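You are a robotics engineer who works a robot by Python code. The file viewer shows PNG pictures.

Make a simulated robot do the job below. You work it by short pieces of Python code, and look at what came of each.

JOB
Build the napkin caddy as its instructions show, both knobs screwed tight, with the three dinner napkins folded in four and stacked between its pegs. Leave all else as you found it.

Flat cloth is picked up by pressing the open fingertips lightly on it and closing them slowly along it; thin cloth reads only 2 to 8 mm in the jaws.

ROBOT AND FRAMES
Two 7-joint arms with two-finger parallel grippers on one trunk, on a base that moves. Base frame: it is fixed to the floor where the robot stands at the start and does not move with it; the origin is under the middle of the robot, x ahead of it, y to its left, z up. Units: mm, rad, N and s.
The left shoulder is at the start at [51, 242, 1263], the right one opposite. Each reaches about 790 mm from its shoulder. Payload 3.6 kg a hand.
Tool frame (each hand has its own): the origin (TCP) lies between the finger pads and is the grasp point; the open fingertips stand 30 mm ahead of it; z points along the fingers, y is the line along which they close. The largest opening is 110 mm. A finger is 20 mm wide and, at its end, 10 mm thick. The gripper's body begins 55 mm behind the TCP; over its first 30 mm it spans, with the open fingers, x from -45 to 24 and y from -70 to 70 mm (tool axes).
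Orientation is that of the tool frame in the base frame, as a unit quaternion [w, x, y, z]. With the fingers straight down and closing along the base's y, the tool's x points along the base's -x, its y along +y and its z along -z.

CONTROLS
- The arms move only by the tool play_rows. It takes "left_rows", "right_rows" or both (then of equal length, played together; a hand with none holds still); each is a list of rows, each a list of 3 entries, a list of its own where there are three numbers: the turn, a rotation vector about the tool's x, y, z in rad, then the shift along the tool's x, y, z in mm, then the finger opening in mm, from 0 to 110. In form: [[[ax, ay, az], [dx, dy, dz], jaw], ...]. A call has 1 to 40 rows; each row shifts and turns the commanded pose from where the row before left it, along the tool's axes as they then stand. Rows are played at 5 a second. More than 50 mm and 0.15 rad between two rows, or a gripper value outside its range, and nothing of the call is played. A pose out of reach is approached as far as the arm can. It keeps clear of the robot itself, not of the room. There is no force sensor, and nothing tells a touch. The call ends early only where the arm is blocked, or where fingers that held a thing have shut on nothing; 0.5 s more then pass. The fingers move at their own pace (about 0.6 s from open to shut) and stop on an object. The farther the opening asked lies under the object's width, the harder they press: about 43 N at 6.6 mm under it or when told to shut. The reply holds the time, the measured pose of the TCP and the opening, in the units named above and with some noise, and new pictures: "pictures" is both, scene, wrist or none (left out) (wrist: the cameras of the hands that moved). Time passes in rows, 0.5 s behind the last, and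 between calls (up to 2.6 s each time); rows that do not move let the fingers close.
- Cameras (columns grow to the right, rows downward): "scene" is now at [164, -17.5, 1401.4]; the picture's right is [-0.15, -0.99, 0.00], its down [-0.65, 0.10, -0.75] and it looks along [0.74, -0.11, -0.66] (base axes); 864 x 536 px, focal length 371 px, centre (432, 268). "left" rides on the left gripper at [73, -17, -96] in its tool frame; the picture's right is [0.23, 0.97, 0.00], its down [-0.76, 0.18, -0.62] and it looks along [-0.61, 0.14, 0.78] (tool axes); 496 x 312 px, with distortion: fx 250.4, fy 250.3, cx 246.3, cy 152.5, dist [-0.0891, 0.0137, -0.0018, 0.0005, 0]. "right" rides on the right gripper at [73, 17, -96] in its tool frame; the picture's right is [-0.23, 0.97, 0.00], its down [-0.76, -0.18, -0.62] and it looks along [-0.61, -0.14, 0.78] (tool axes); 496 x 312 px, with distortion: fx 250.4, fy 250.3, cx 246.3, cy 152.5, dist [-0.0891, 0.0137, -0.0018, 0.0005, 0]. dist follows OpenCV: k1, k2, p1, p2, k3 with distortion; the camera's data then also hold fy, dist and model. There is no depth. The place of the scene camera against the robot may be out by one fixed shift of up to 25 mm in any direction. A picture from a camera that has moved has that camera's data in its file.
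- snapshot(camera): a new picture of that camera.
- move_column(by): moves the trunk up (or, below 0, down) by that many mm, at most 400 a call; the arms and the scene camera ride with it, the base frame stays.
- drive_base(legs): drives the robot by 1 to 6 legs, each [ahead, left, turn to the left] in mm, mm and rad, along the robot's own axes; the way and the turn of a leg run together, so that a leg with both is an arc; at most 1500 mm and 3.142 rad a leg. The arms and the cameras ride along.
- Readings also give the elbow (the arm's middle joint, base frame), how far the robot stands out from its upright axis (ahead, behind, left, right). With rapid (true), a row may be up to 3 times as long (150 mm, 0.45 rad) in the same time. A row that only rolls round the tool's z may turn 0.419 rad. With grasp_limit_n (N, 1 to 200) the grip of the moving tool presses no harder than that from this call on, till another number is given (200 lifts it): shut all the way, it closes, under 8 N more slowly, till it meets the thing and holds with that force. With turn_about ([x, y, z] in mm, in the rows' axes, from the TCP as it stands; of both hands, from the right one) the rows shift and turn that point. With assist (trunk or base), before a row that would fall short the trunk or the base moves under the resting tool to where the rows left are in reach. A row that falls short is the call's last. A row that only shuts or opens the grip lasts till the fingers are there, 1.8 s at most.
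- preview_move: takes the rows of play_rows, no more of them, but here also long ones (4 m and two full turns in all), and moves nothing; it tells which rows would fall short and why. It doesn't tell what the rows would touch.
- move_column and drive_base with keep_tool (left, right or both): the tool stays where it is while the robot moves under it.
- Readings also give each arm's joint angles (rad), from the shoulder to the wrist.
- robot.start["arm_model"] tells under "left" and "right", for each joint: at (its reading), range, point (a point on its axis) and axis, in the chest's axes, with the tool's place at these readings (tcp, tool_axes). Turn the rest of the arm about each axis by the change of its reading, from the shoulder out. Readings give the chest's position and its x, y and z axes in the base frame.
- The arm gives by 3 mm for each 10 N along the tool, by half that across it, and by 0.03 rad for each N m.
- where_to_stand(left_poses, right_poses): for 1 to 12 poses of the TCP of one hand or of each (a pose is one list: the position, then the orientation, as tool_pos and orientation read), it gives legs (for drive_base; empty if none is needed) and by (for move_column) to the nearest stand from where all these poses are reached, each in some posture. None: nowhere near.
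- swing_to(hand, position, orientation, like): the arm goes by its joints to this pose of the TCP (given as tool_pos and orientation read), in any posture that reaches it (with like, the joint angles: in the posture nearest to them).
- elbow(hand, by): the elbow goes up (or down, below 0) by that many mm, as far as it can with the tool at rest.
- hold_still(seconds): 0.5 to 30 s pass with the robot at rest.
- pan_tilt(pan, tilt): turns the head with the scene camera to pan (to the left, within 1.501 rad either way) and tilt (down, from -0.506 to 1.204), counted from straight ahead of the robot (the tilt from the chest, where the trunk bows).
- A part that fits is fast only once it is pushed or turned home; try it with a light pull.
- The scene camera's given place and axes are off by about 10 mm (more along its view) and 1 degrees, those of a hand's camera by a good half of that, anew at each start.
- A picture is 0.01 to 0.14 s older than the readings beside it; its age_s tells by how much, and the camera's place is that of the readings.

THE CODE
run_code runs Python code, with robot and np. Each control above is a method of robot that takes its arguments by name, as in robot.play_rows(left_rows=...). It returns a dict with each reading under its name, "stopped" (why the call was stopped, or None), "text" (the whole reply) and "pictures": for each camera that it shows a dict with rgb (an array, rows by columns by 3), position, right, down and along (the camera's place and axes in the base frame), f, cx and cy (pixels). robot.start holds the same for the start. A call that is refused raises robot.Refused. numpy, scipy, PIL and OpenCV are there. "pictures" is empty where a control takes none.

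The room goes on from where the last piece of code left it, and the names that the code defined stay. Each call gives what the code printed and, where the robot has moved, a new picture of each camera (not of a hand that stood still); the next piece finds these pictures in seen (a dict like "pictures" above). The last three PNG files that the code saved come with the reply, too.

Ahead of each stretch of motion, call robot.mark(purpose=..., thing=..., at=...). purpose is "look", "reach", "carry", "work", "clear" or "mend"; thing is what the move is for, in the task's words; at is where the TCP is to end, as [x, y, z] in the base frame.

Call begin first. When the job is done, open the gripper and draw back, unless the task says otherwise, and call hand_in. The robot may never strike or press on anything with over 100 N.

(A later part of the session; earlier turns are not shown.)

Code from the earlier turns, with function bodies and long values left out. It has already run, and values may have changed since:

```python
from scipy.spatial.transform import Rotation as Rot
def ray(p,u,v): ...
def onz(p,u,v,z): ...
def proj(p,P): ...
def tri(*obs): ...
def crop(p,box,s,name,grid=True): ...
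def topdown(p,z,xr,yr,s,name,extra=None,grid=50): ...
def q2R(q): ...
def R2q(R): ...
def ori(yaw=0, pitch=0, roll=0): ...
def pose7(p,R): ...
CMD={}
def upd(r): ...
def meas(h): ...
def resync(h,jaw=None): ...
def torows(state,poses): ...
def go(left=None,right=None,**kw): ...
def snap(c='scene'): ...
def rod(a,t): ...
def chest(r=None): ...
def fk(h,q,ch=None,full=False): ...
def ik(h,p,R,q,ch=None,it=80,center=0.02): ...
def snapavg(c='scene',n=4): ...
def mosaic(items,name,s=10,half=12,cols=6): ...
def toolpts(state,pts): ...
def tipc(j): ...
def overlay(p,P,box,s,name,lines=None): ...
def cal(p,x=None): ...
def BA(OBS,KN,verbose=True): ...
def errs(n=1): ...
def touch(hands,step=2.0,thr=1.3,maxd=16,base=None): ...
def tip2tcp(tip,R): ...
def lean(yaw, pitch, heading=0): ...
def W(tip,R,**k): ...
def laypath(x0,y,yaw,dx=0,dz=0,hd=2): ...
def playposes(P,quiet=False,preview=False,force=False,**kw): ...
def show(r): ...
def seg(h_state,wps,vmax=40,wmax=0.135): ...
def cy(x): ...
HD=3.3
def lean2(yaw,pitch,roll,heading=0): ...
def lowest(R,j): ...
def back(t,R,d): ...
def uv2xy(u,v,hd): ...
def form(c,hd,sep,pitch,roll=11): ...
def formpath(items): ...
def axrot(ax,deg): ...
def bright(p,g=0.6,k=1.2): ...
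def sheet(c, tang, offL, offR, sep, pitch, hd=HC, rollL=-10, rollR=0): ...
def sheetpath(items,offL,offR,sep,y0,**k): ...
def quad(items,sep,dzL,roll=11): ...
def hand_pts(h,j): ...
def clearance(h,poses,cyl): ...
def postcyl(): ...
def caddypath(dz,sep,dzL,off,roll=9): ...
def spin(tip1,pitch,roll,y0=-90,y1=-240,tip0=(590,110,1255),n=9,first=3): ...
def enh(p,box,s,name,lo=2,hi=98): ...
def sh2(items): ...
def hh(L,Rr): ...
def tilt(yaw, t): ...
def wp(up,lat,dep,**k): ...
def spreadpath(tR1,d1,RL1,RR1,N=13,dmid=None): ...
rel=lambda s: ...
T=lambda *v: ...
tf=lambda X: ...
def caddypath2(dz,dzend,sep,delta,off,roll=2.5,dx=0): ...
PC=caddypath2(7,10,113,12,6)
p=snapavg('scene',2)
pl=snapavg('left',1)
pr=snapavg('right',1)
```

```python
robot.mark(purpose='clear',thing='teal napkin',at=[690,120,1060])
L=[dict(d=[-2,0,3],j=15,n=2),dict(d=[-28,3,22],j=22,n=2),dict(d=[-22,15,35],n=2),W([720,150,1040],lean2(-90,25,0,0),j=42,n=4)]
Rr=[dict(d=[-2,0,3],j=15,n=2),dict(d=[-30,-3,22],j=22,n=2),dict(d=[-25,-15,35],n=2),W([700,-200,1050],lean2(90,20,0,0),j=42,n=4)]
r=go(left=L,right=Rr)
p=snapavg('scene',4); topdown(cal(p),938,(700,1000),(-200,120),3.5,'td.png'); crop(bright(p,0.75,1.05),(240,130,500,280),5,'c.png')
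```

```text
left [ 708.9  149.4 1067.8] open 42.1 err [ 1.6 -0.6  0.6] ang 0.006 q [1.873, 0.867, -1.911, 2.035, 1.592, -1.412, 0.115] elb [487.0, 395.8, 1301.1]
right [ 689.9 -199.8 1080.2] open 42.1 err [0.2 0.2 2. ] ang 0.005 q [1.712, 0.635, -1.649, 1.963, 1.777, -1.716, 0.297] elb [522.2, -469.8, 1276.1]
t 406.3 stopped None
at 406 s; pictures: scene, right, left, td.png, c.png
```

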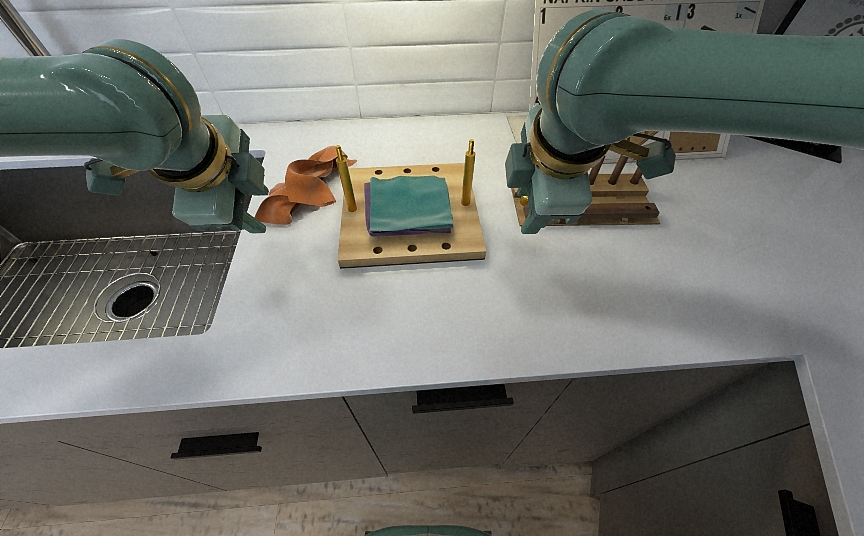

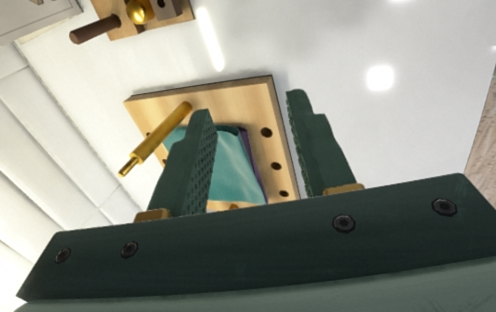

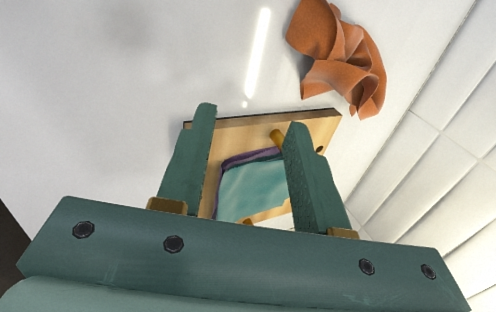

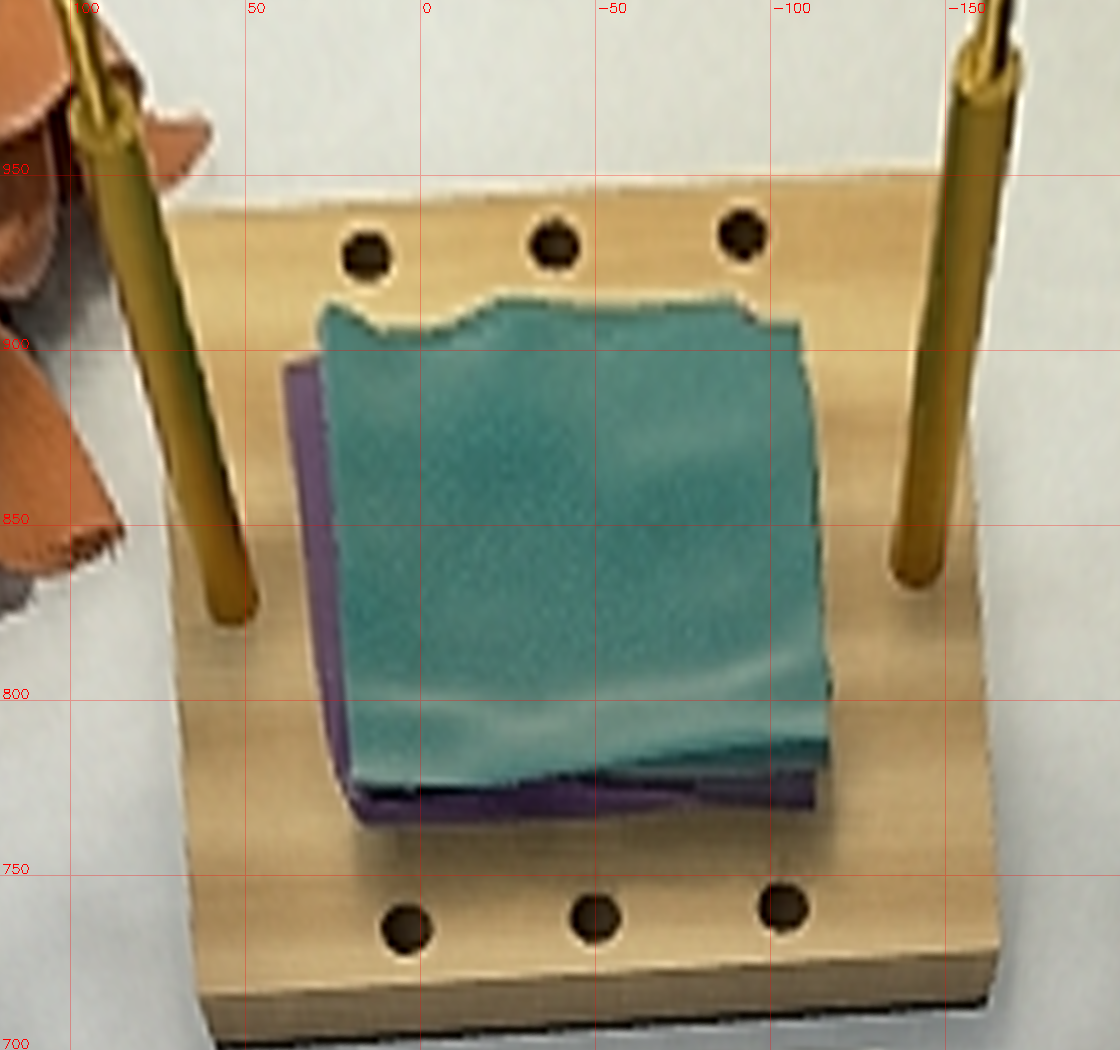

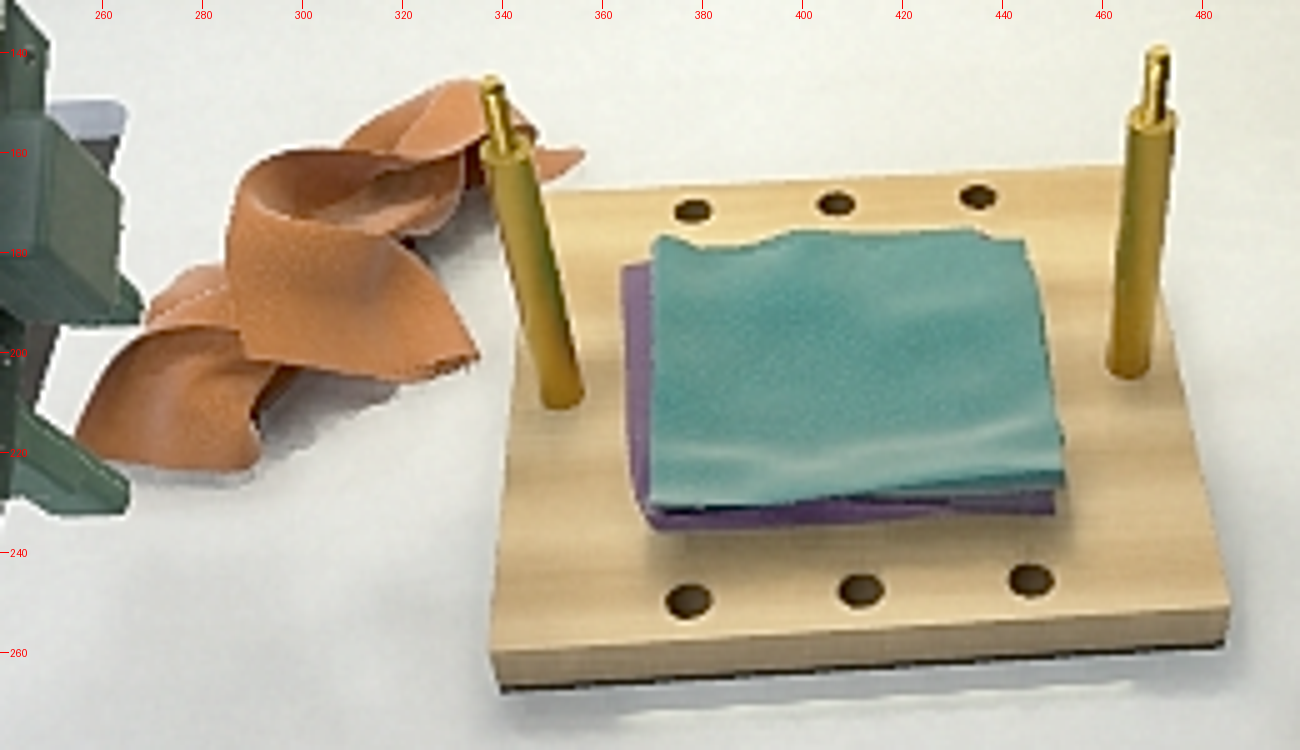

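```python
pl=snapavg('left',4); crop(bright(pl,0.7,1.0),(270,0,410,130),8,'l.png')
crop(bright(p,0.75,1.0),(245,135,365,235),10,'c.png')
```

```text
at 406 s; pictures: l.png, c.png
```

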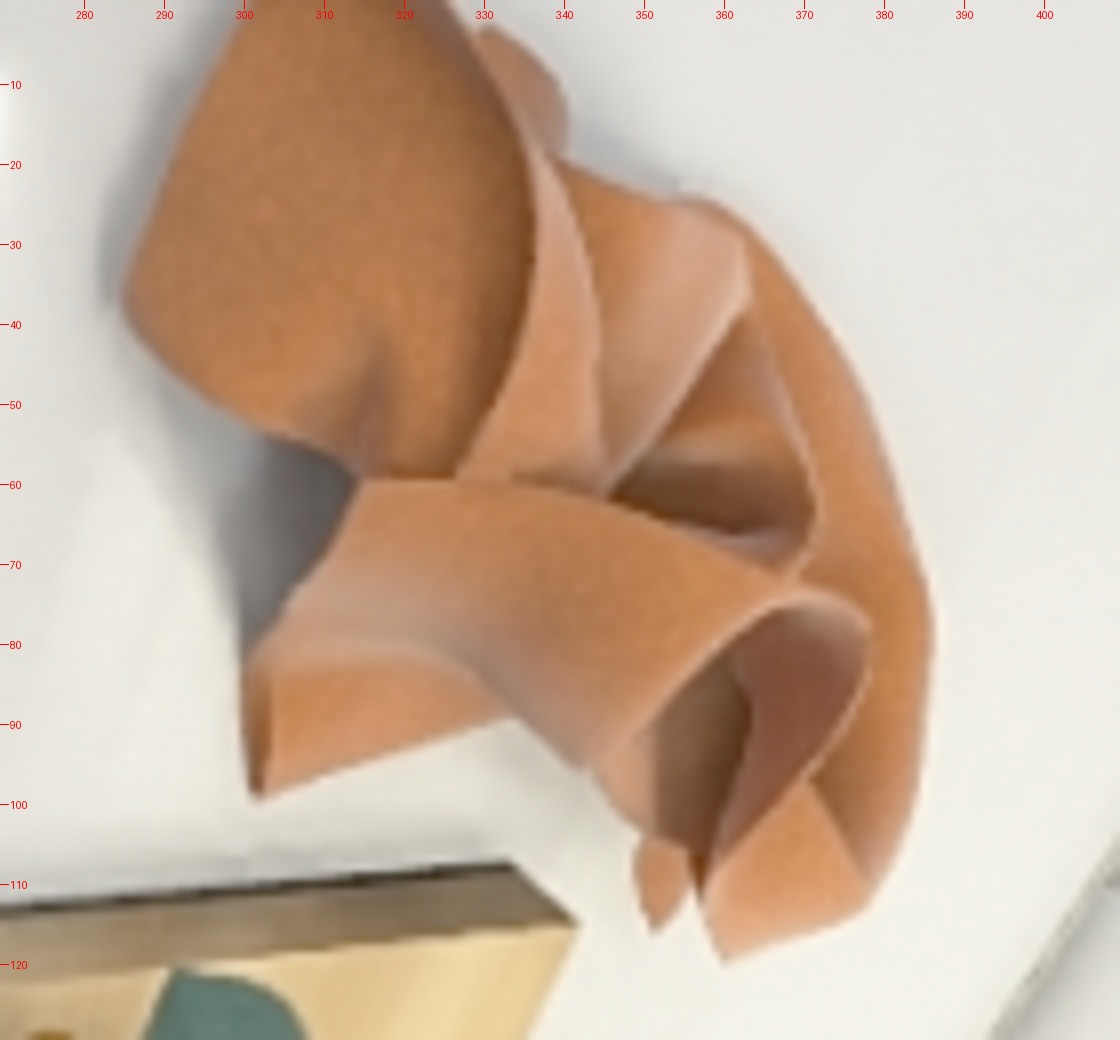

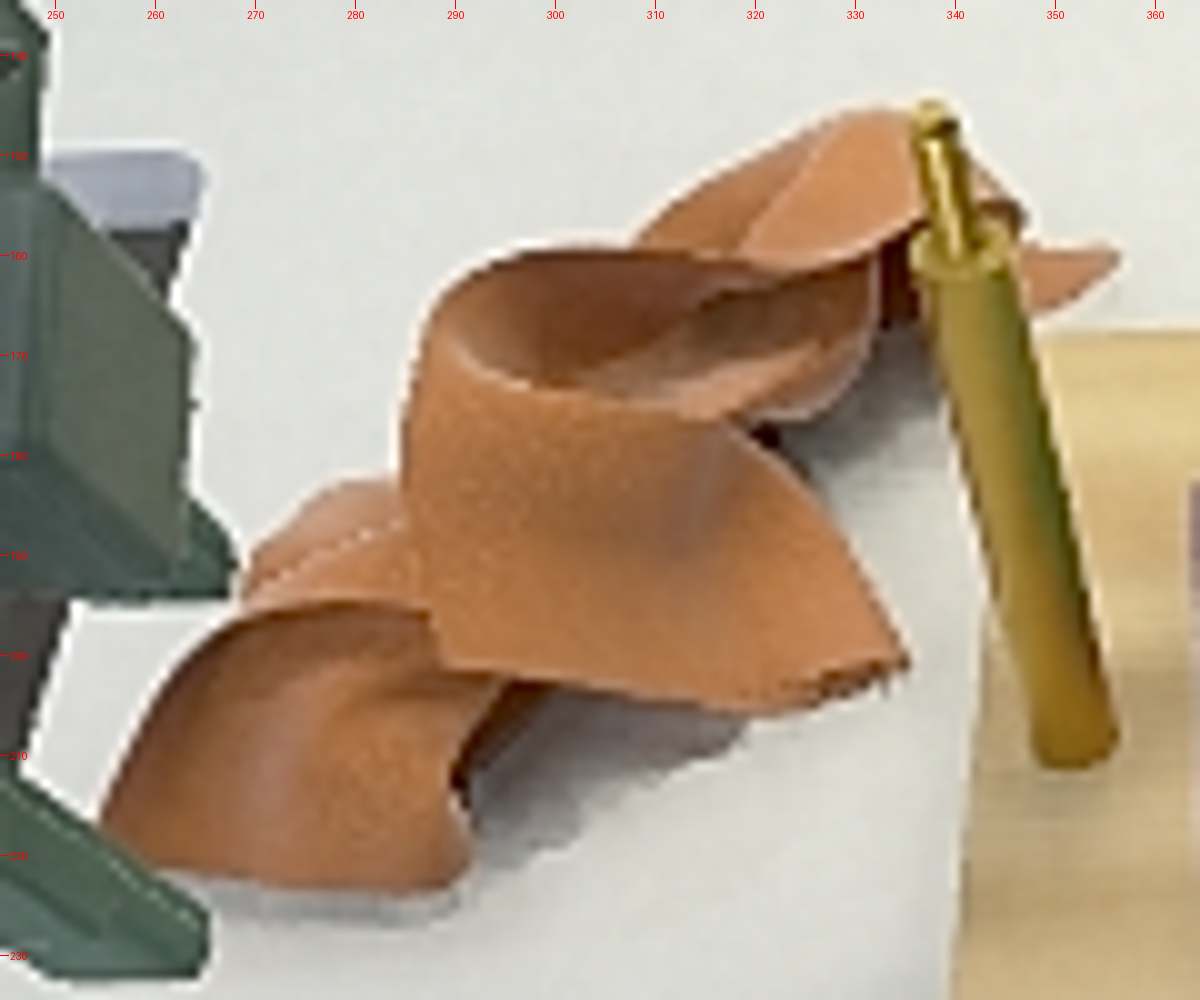

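```python
robot.mark(purpose='reach',thing='orange napkin corner',at=[795,215,1020])
r=go(left=[W([805,213,992],lean2(-45,14,0,0),n=7)])
pl2=snapavg('left',4); crop(bright(pl2,0.7,1.0),(170,20,400,230),5.5,'l.png')
p2=snapavg('scene',2)
```

```text
left [ 799.2  212.  1022.2] open 42.1 err [ 1.5 -1.   1.1] ang 0.003 q [1.751, 0.733, -1.908, 1.419, 1.89, -1.325, 0.318] elb [515.9, 364.1, 1277.2]
right [ 689.7 -199.7 1080.4] open 42.1 err [-0.   0.3  2.2] ang 0.005 q [1.712, 0.634, -1.649, 1.963, 1.777, -1.716, 0.297] elb [522.2, -469.8, 1276.1]
t 408.3 stopped None
at 408 s; pictures: scene, left, l.png
```

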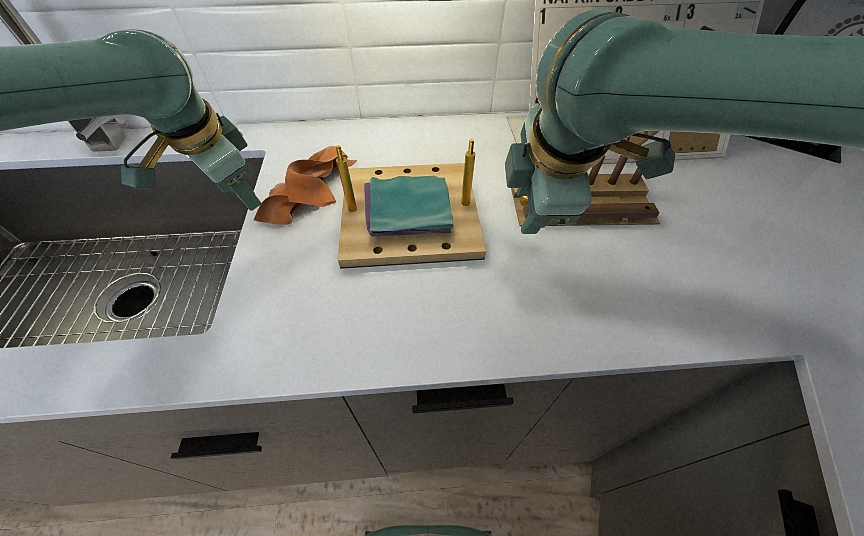

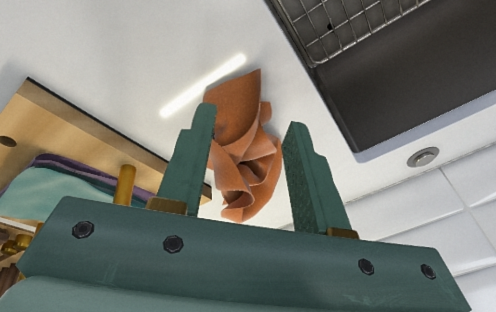

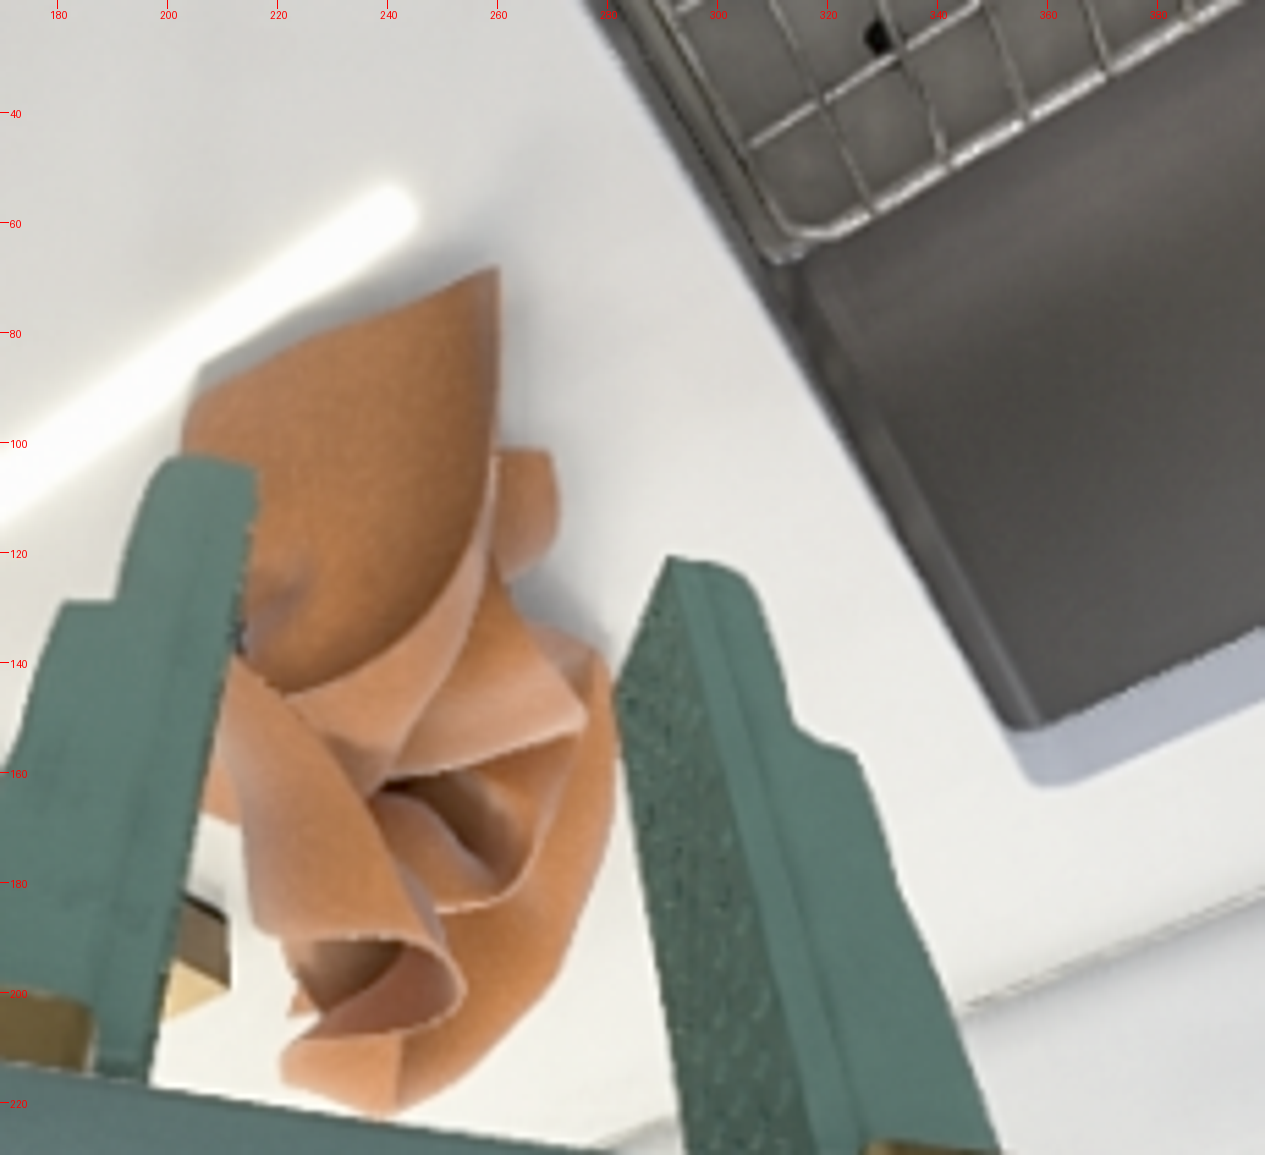

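```python
P2,PL2,PL1=cal(p2),cal(pl2),cal(pl)
crop(bright(p2,0.75,1.0),(245,175,305,235),16,'c.png')
def curve(pa,A,pb,B,n=60):
    A=np.array(A,float);B=np.array(B,float)
    t=np.linspace(0,len(B)-1,n); Bs=np.c_[np.interp(t,range(len(B)),B[:,0]),np.interp(t,range(len(B)),B[:,1])]
    for a in A:
        X,e=min([tri((pa,*a),(pb,*b)) for b in Bs],key=lambda r:r[1][0]); print(a,X,e)
print(tri((P2,254,217),(PL2,260,68)))
curve(PL2,[(260,80),(260,92),(259.5,104),(257,118),(250,129),(238,139)],P2,[(254,217),(258,209),(262,202.5),(268,197),(278,194.7),(288,195.5)])
print(); curve(PL2,[(245,74),(230,80),(215,87),(205,93)],P2,[(254,217),(259,220.5),(265,221.7),(276,222.7),(288,223.3),(291.5,220)])
```

```text
(array([818.6, 223.1, 928.3]), [2.2, 2.2])
[260.  80.] [822.3 219.9 932.6] [0.3, 0.3]
[260.  92.] [828.5 215.5 937.8] [0.3, 0.3]
[259.5 104. ] [835.5 210.5 942.6] [0.1, 0.1]
[257. 118.] [842.8 203.2 947.5] [0.0, 0.0]
[250. 129.] [845.4 194.2 952.5] [0.0, 0.0]
[238. 139.] [847.3 181.  954.5] [0.1, 0.1]

[245.  74.] [811.3 213.  932.6] [0.0, 0.0]
[230.  80.] [816.4 197.1 920.4] [0.1, 0.1]
[215.  87.] [814.3 183.4 920.8] [0.1, 0.1]
[205.  93.] [816.7 171.2 916.8] [0.0, 0.0]
at 408 s; pictures: c.png
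```

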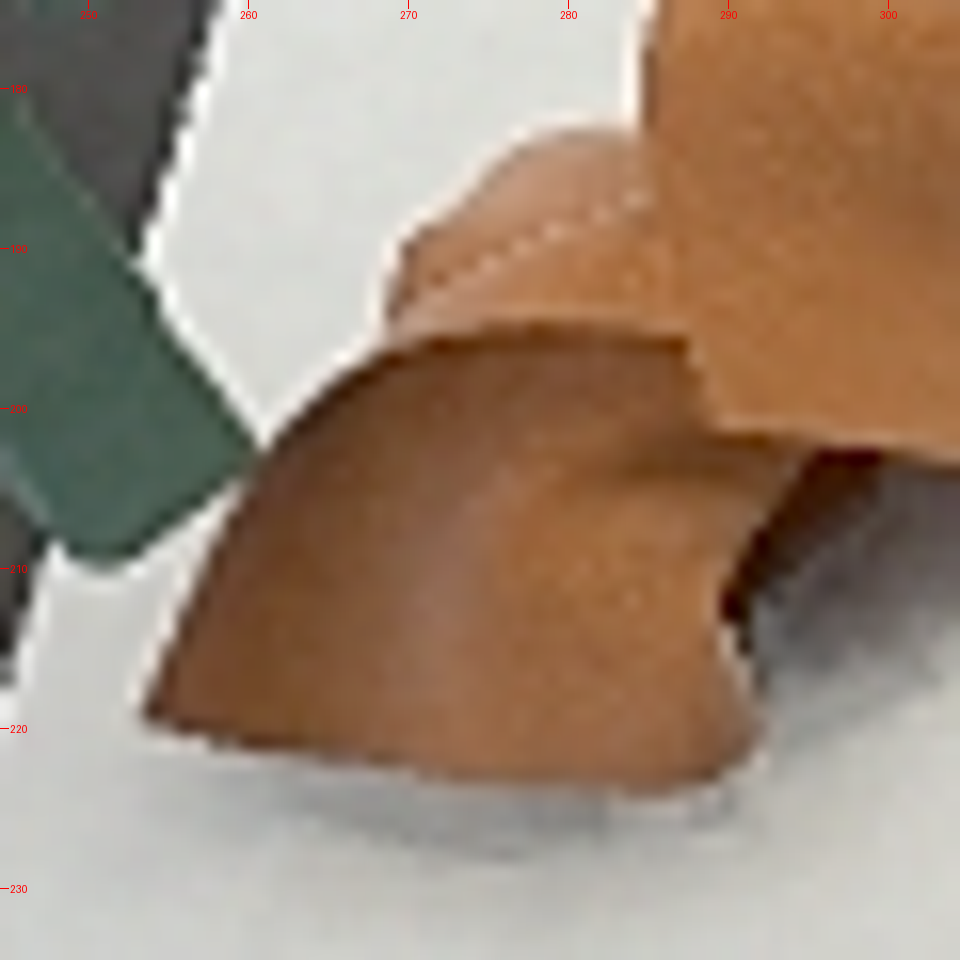

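```python
zz=np.array([0.46,-0.26,-0.85]); zz/=np.linalg.norm(zz); yy=np.array([0.544,0.823,0.045]); yy-=zz*(yy@zz); yy/=np.linalg.norm(yy)
RO=Rot.from_matrix(np.c_[np.cross(yy,zz),yy,zz]); print(RO.as_matrix().round(2))
E=np.array([826,217,936.])
robot.mark(purpose='reach',thing='orange napkin corner',at=list((E+15*zz-30*zz).round()))
r=go(left=[W(E-22*zz,RO,j=30,n=4),W(E-6*zz,RO,n=2)])
pl3=snapavg('left',3); crop(bright(pl3,0.7,1.0),(170,50,340,200),7,'l.png'); p3=snapavg('scene',2); crop(bright(p3,0.75,1.0),(220,160,310,240),11,'c.png')
```

```text
[[-0.7   0.55  0.46]
 [ 0.49  0.83 -0.26]
 [-0.53  0.04 -0.85]]
left [811.4 225.6 966.9] open 30.1 err [ 1.9 -0.8  0.3] ang 0.006 q [1.515, 0.894, -1.792, 1.447, 1.662, -0.78, 0.225] elb [481.8, 401.1, 1226.0]
right [ 689.7 -199.6 1080.5] open 42.1 err [-0.   0.4  2.3] ang 0.005 q [1.712, 0.634, -1.649, 1.963, 1.777, -1.716, 0.297] elb [522.2, -469.8, 1276.1]
t 409.9 stopped None
at 410 s; pictures: scene, left, l.png, c.png
```

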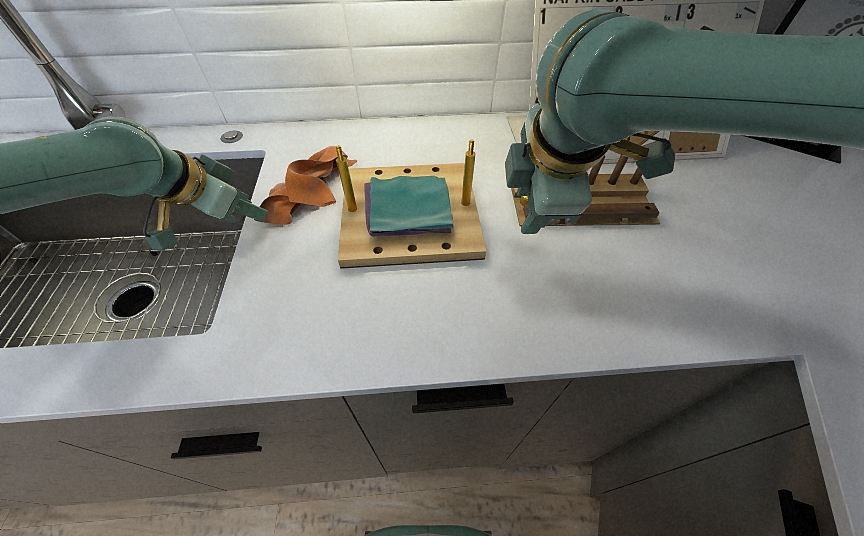

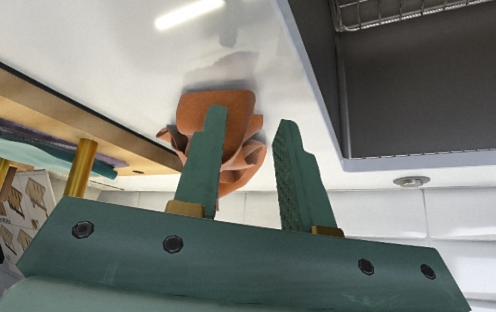

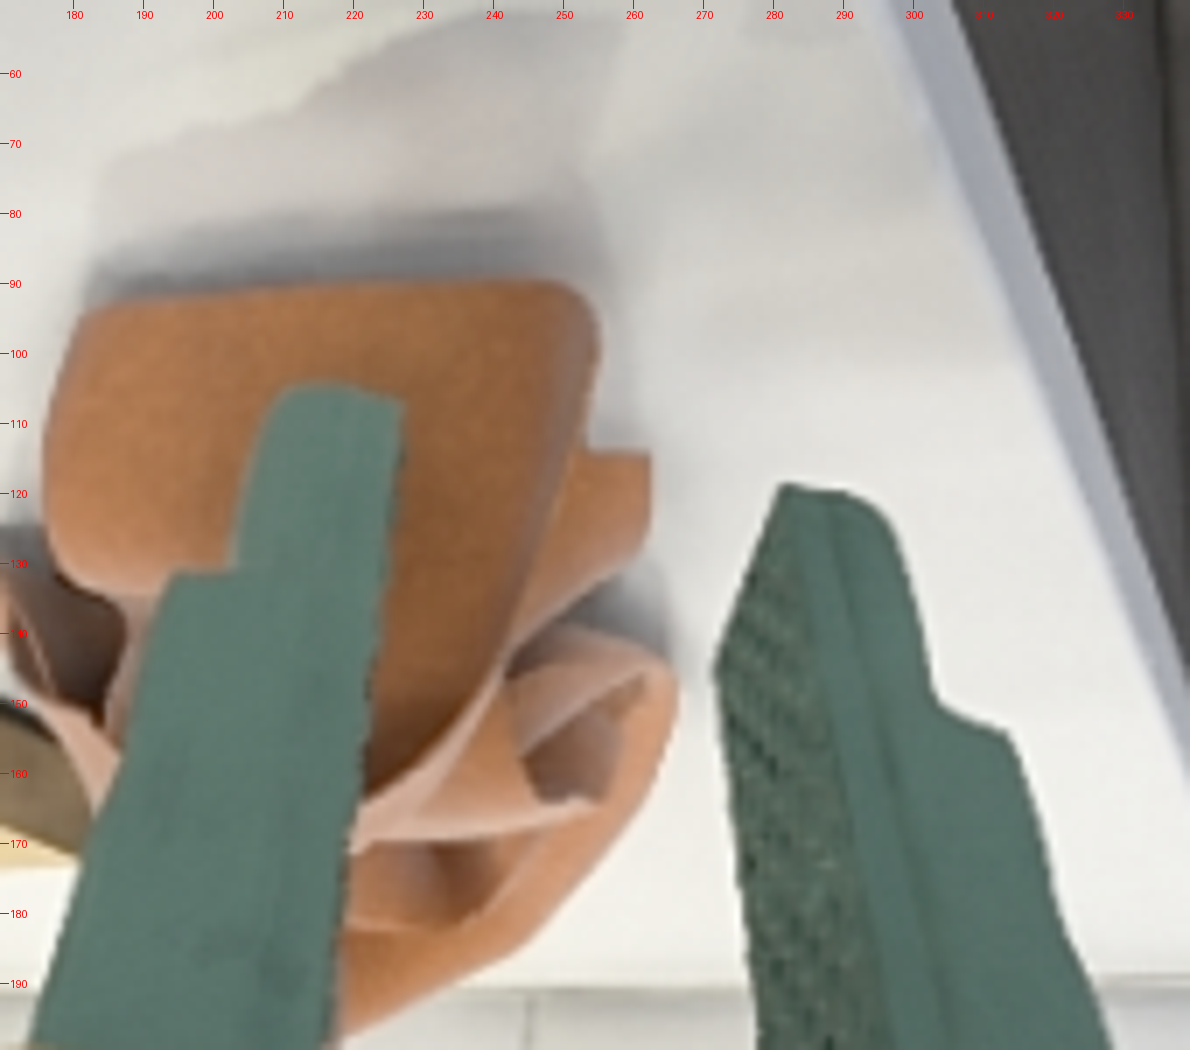

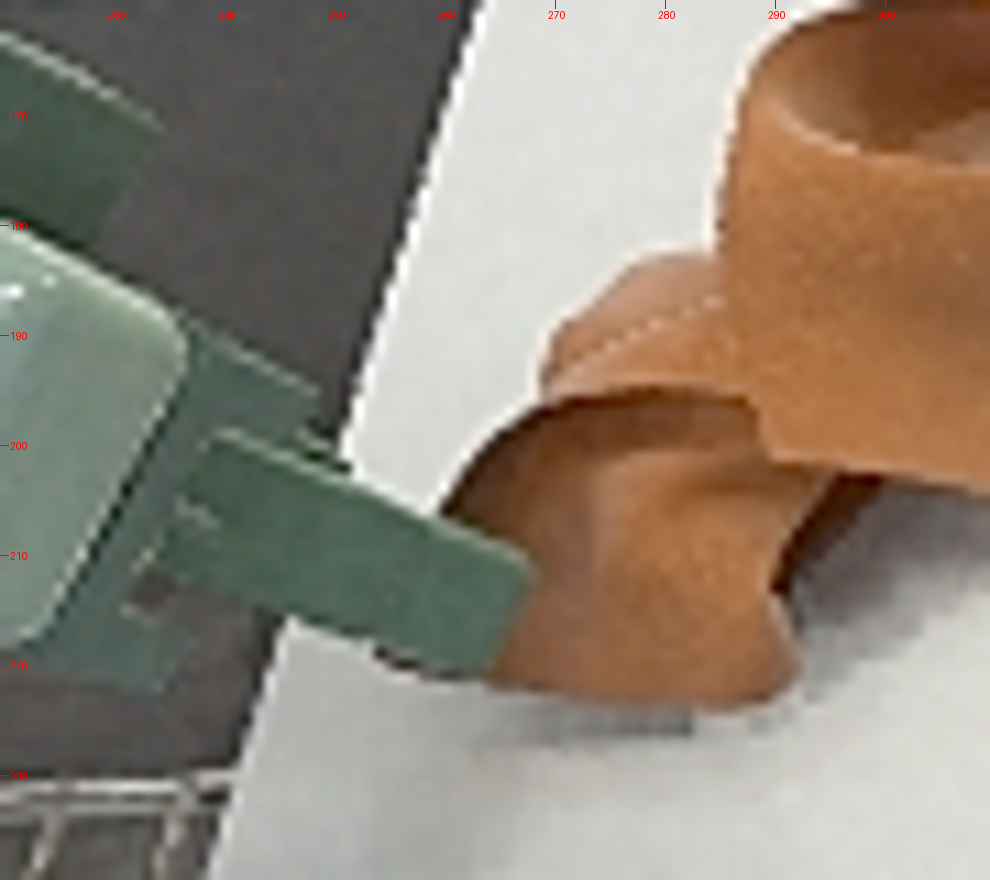

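```python
PL3=cal(pl3); pp,RR_,j=meas('left')
B=[(205,93),(215,87),(230,80),(245,74),(255,69.5),(260,67.7),(260.3,74),(260,80),(260,92),(259.5,104),(257,118),(250,129),(238,139)]
Bn=np.array(B,float); t=np.linspace(0,len(B)-1,200); Bs=np.c_[np.interp(t,range(len(B)),Bn[:,0]),np.interp(t,range(len(B)),Bn[:,1])]
for a in [(200,91.5),(220,89.8),(240,89.5),(248,90),(252,92),(254.5,96),(255,100),(253.5,108),(251,116),(247,128),(241,147)]:
    c=sorted([(tri((PL3,*a),(PL2,*b))[1][0],tuple(b.round(1)),tri((PL3,*a),(PL2,*b))[0]) for b in Bs],key=lambda r:r[0])
    print(a,[(x[0],x[2].tolist(),proj(P2,x[2]).round(0).tolist()) for x in c[:1]],RR_.inv().apply(c[0][2]-pp).round(1))
print(proj(PL3,[817,224,927]))
crop(bright(pl2,0.7,1.0),(235,55,280,100),16,'l2.png'); crop(bright(pl3,0.7,1.0),(225,80,270,125),16,'l3.png')
```

```text
(200, 91.5) [(0.2, [817.3, 183.0, 916.5], [279.0, 223.0])] [  1.7 -34.3  56.7]
(220, 89.8) [(0.1, [818.5, 197.5, 917.2], [271.0, 223.0])] [  7.6 -21.6  52.8]
(240, 89.5) [(0.1, [820.4, 210.3, 918.1], [263.0, 221.0])] [12.1 -9.8 49.5]
(248, 90) [(0.1, [820.0, 216.0, 919.8], [260.0, 221.0])] [14.3 -5.3 46.4]
(252, 92) [(0.0, [818.5, 219.5, 922.8], [257.0, 220.0])] [15.5 -3.1 42.2]
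(254.5, 96) [(0.0, [912.7, 180.6, 860.4], [300.0, 209.0])] [-35.8  14.2 148.8]
(255, 100) [(0.0, [813.3, 224.0, 932.1], [251.0, 219.0])] [16.3 -1.8 30.8]
(253.5, 108) [(0.0, [808.4, 225.6, 940.1], [248.0, 217.0])] [16.3 -2.8 21.3]
(251, 116) [(0.0, [803.8, 226.6, 947.3], [245.0, 216.0])] [16.1 -4.2 12.8]
(247, 128) [(0.0, [797.8, 227.8, 956.8], [240.0, 215.0])] [15.8 -6.2  1.7]
(241, 147) [(0.0, [789.8, 229.5, 969.2], [235.0, 213.0])] [ 15.6  -8.7 -12.9]
[257.9   95.61]
at 410 s; pictures: l2.png, l3.png
```

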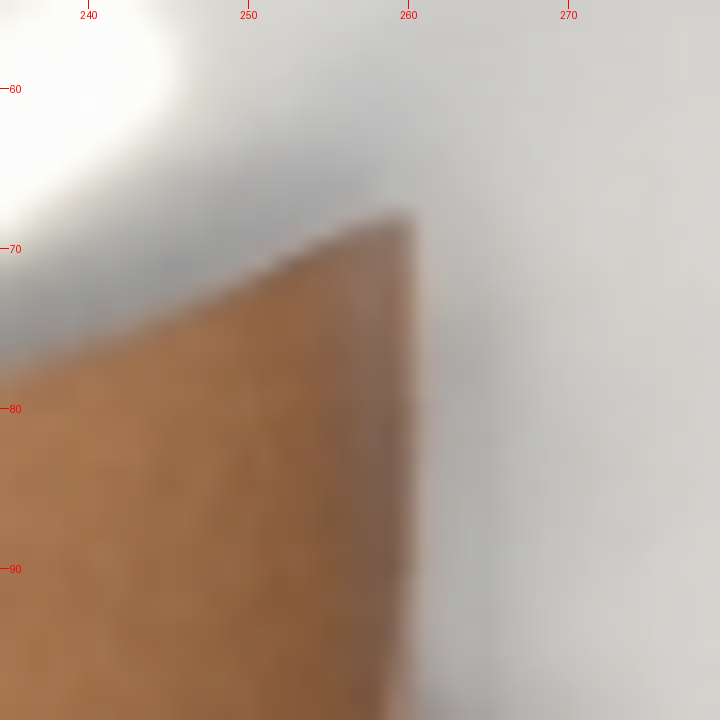

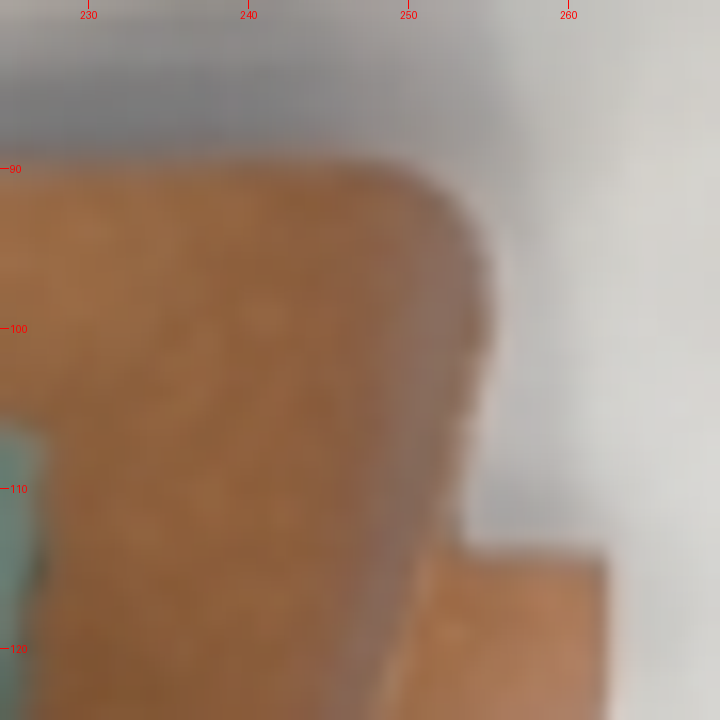

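```python
T=lambda *v: RO.apply(v)
r=go(left=[dict(d=T(1,3,10),n=1),dict(d=T(0,1,10.5),n=2),dict(d=T(0,-7,0),j=6,n=3),dict(j=0,n=1)])
pl3=snapavg('left',2); crop(bright(pl3,0.7,1.0),(170,50,340,200),7,'l.png')
```

```text
left [818.9 217.6 949. ] open 1.6 err [ 2.4 -1.4  0.5] ang 0.003 q [1.475, 0.843, -1.787, 1.382, 1.658, -0.752, 0.204] elb [491.0, 389.9, 1216.1]
right [ 689.8 -199.7 1080.4] open 42.1 err [0.1 0.3 2.2] ang 0.005 q [1.712, 0.634, -1.649, 1.963, 1.777, -1.716, 0.297] elb [522.2, -469.8, 1276.1]
t 411.8 stopped None
at 412 s; pictures: scene, left, l.png
```

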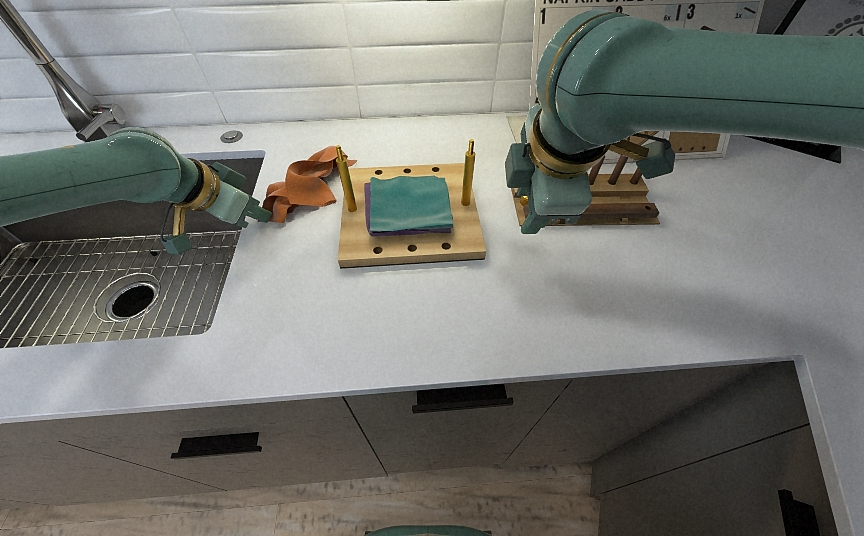

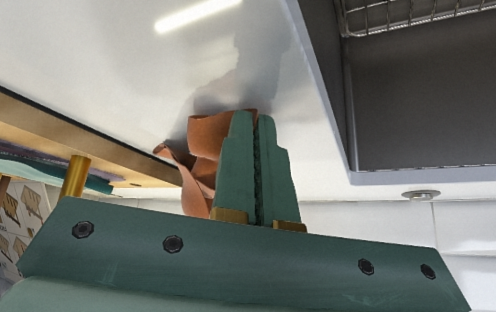

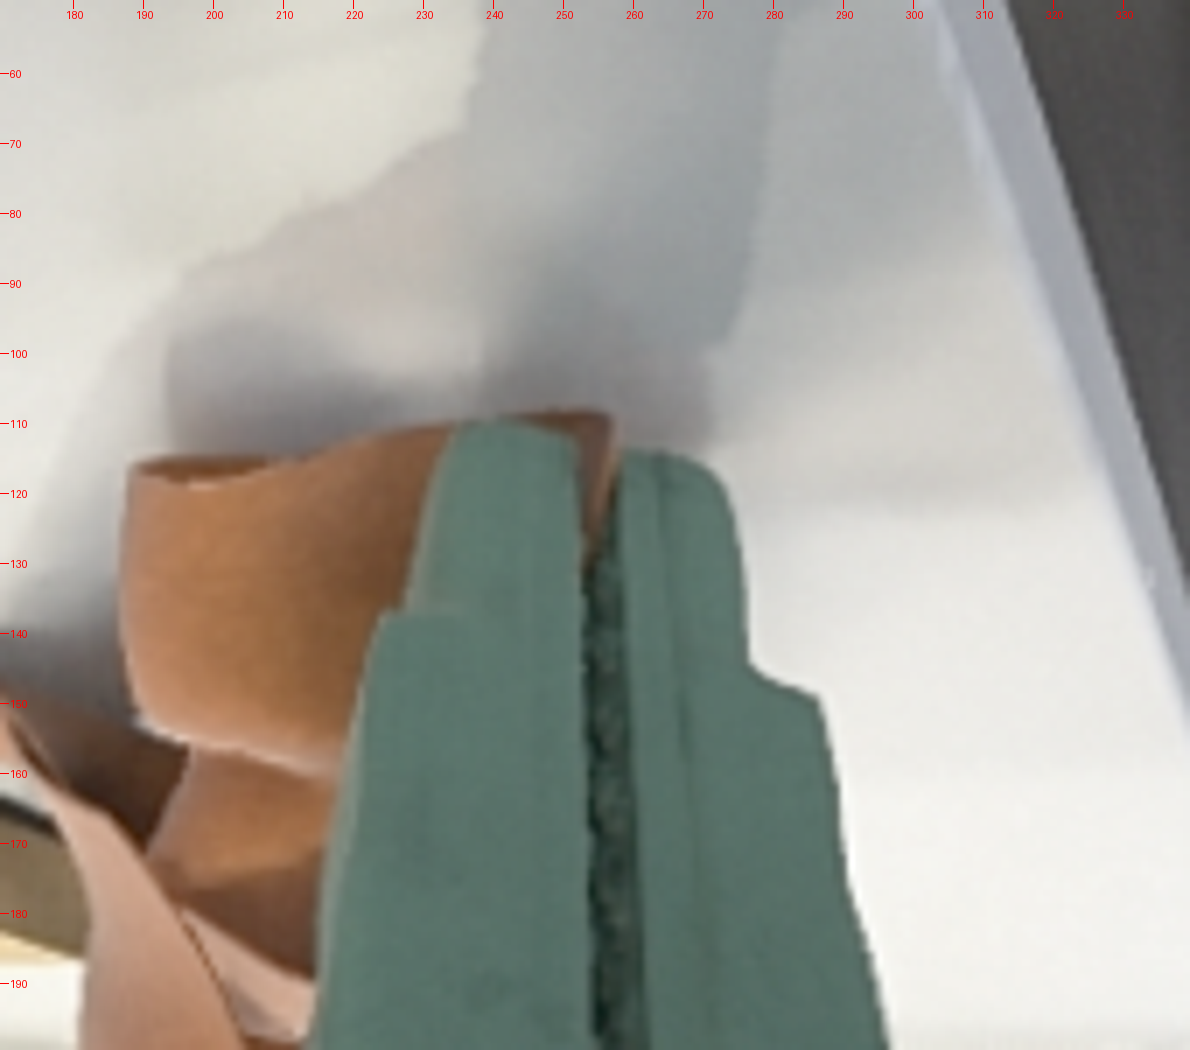

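```python
robot.mark(purpose='work',thing='orange napkin (hang it by its corner)',at=[600,105,1288])
L=[W([822,208,1010],lean2(-40,26,-10,0),n=3),W([785,200,1120],lean2(-55,22,-5,0),n=4),W([700,175,1215],lean2(-75,15,-5,0),n=4),W([605,105,1260],lean2(-90,10,-5,0),n=5)]
Rr=[W([640,-140,1055],lean2(90,8,38,0),n=7),W([590,-60,1050],lean2(90,0,75,0),n=7)]
r=go(left=L,right=Rr)
r=upd(robot.hold_still(seconds=2.0))
p=snapavg('scene',1); crop(bright(p,0.7,1.05),(90,50,440,390),3.4,'c.png')
pr=snapavg('right',1); crop(bright(pr,0.6,1.1),(130,0,380,210),4.5,'r.png')
pl=snapavg('left',1); crop(bright(pl,0.7,1.05),(140,0,370,180),5,'l.png')
```

```text
left [ 600.1  107.2 1290. ] open 1.6 err [ 0.3 -0.4  0.6] ang 0.005 q [2.4, 0.801, -1.724, 1.998, 2.67, -1.906, 0.239] elb [445.1, 381.0, 1420.1]
right [ 590.   -89.3 1059.4] open 42.1 err [ 0.  -0.3  1.6] ang 0.003 q [0.859, 0.803, -1.119, 2.028, 2.168, -0.702, -0.831] elb [427.0, -512.9, 1102.1]
t 416.0 stopped None
at 420 s; pictures: scene, right, left, c.png, r.png, l.png
```

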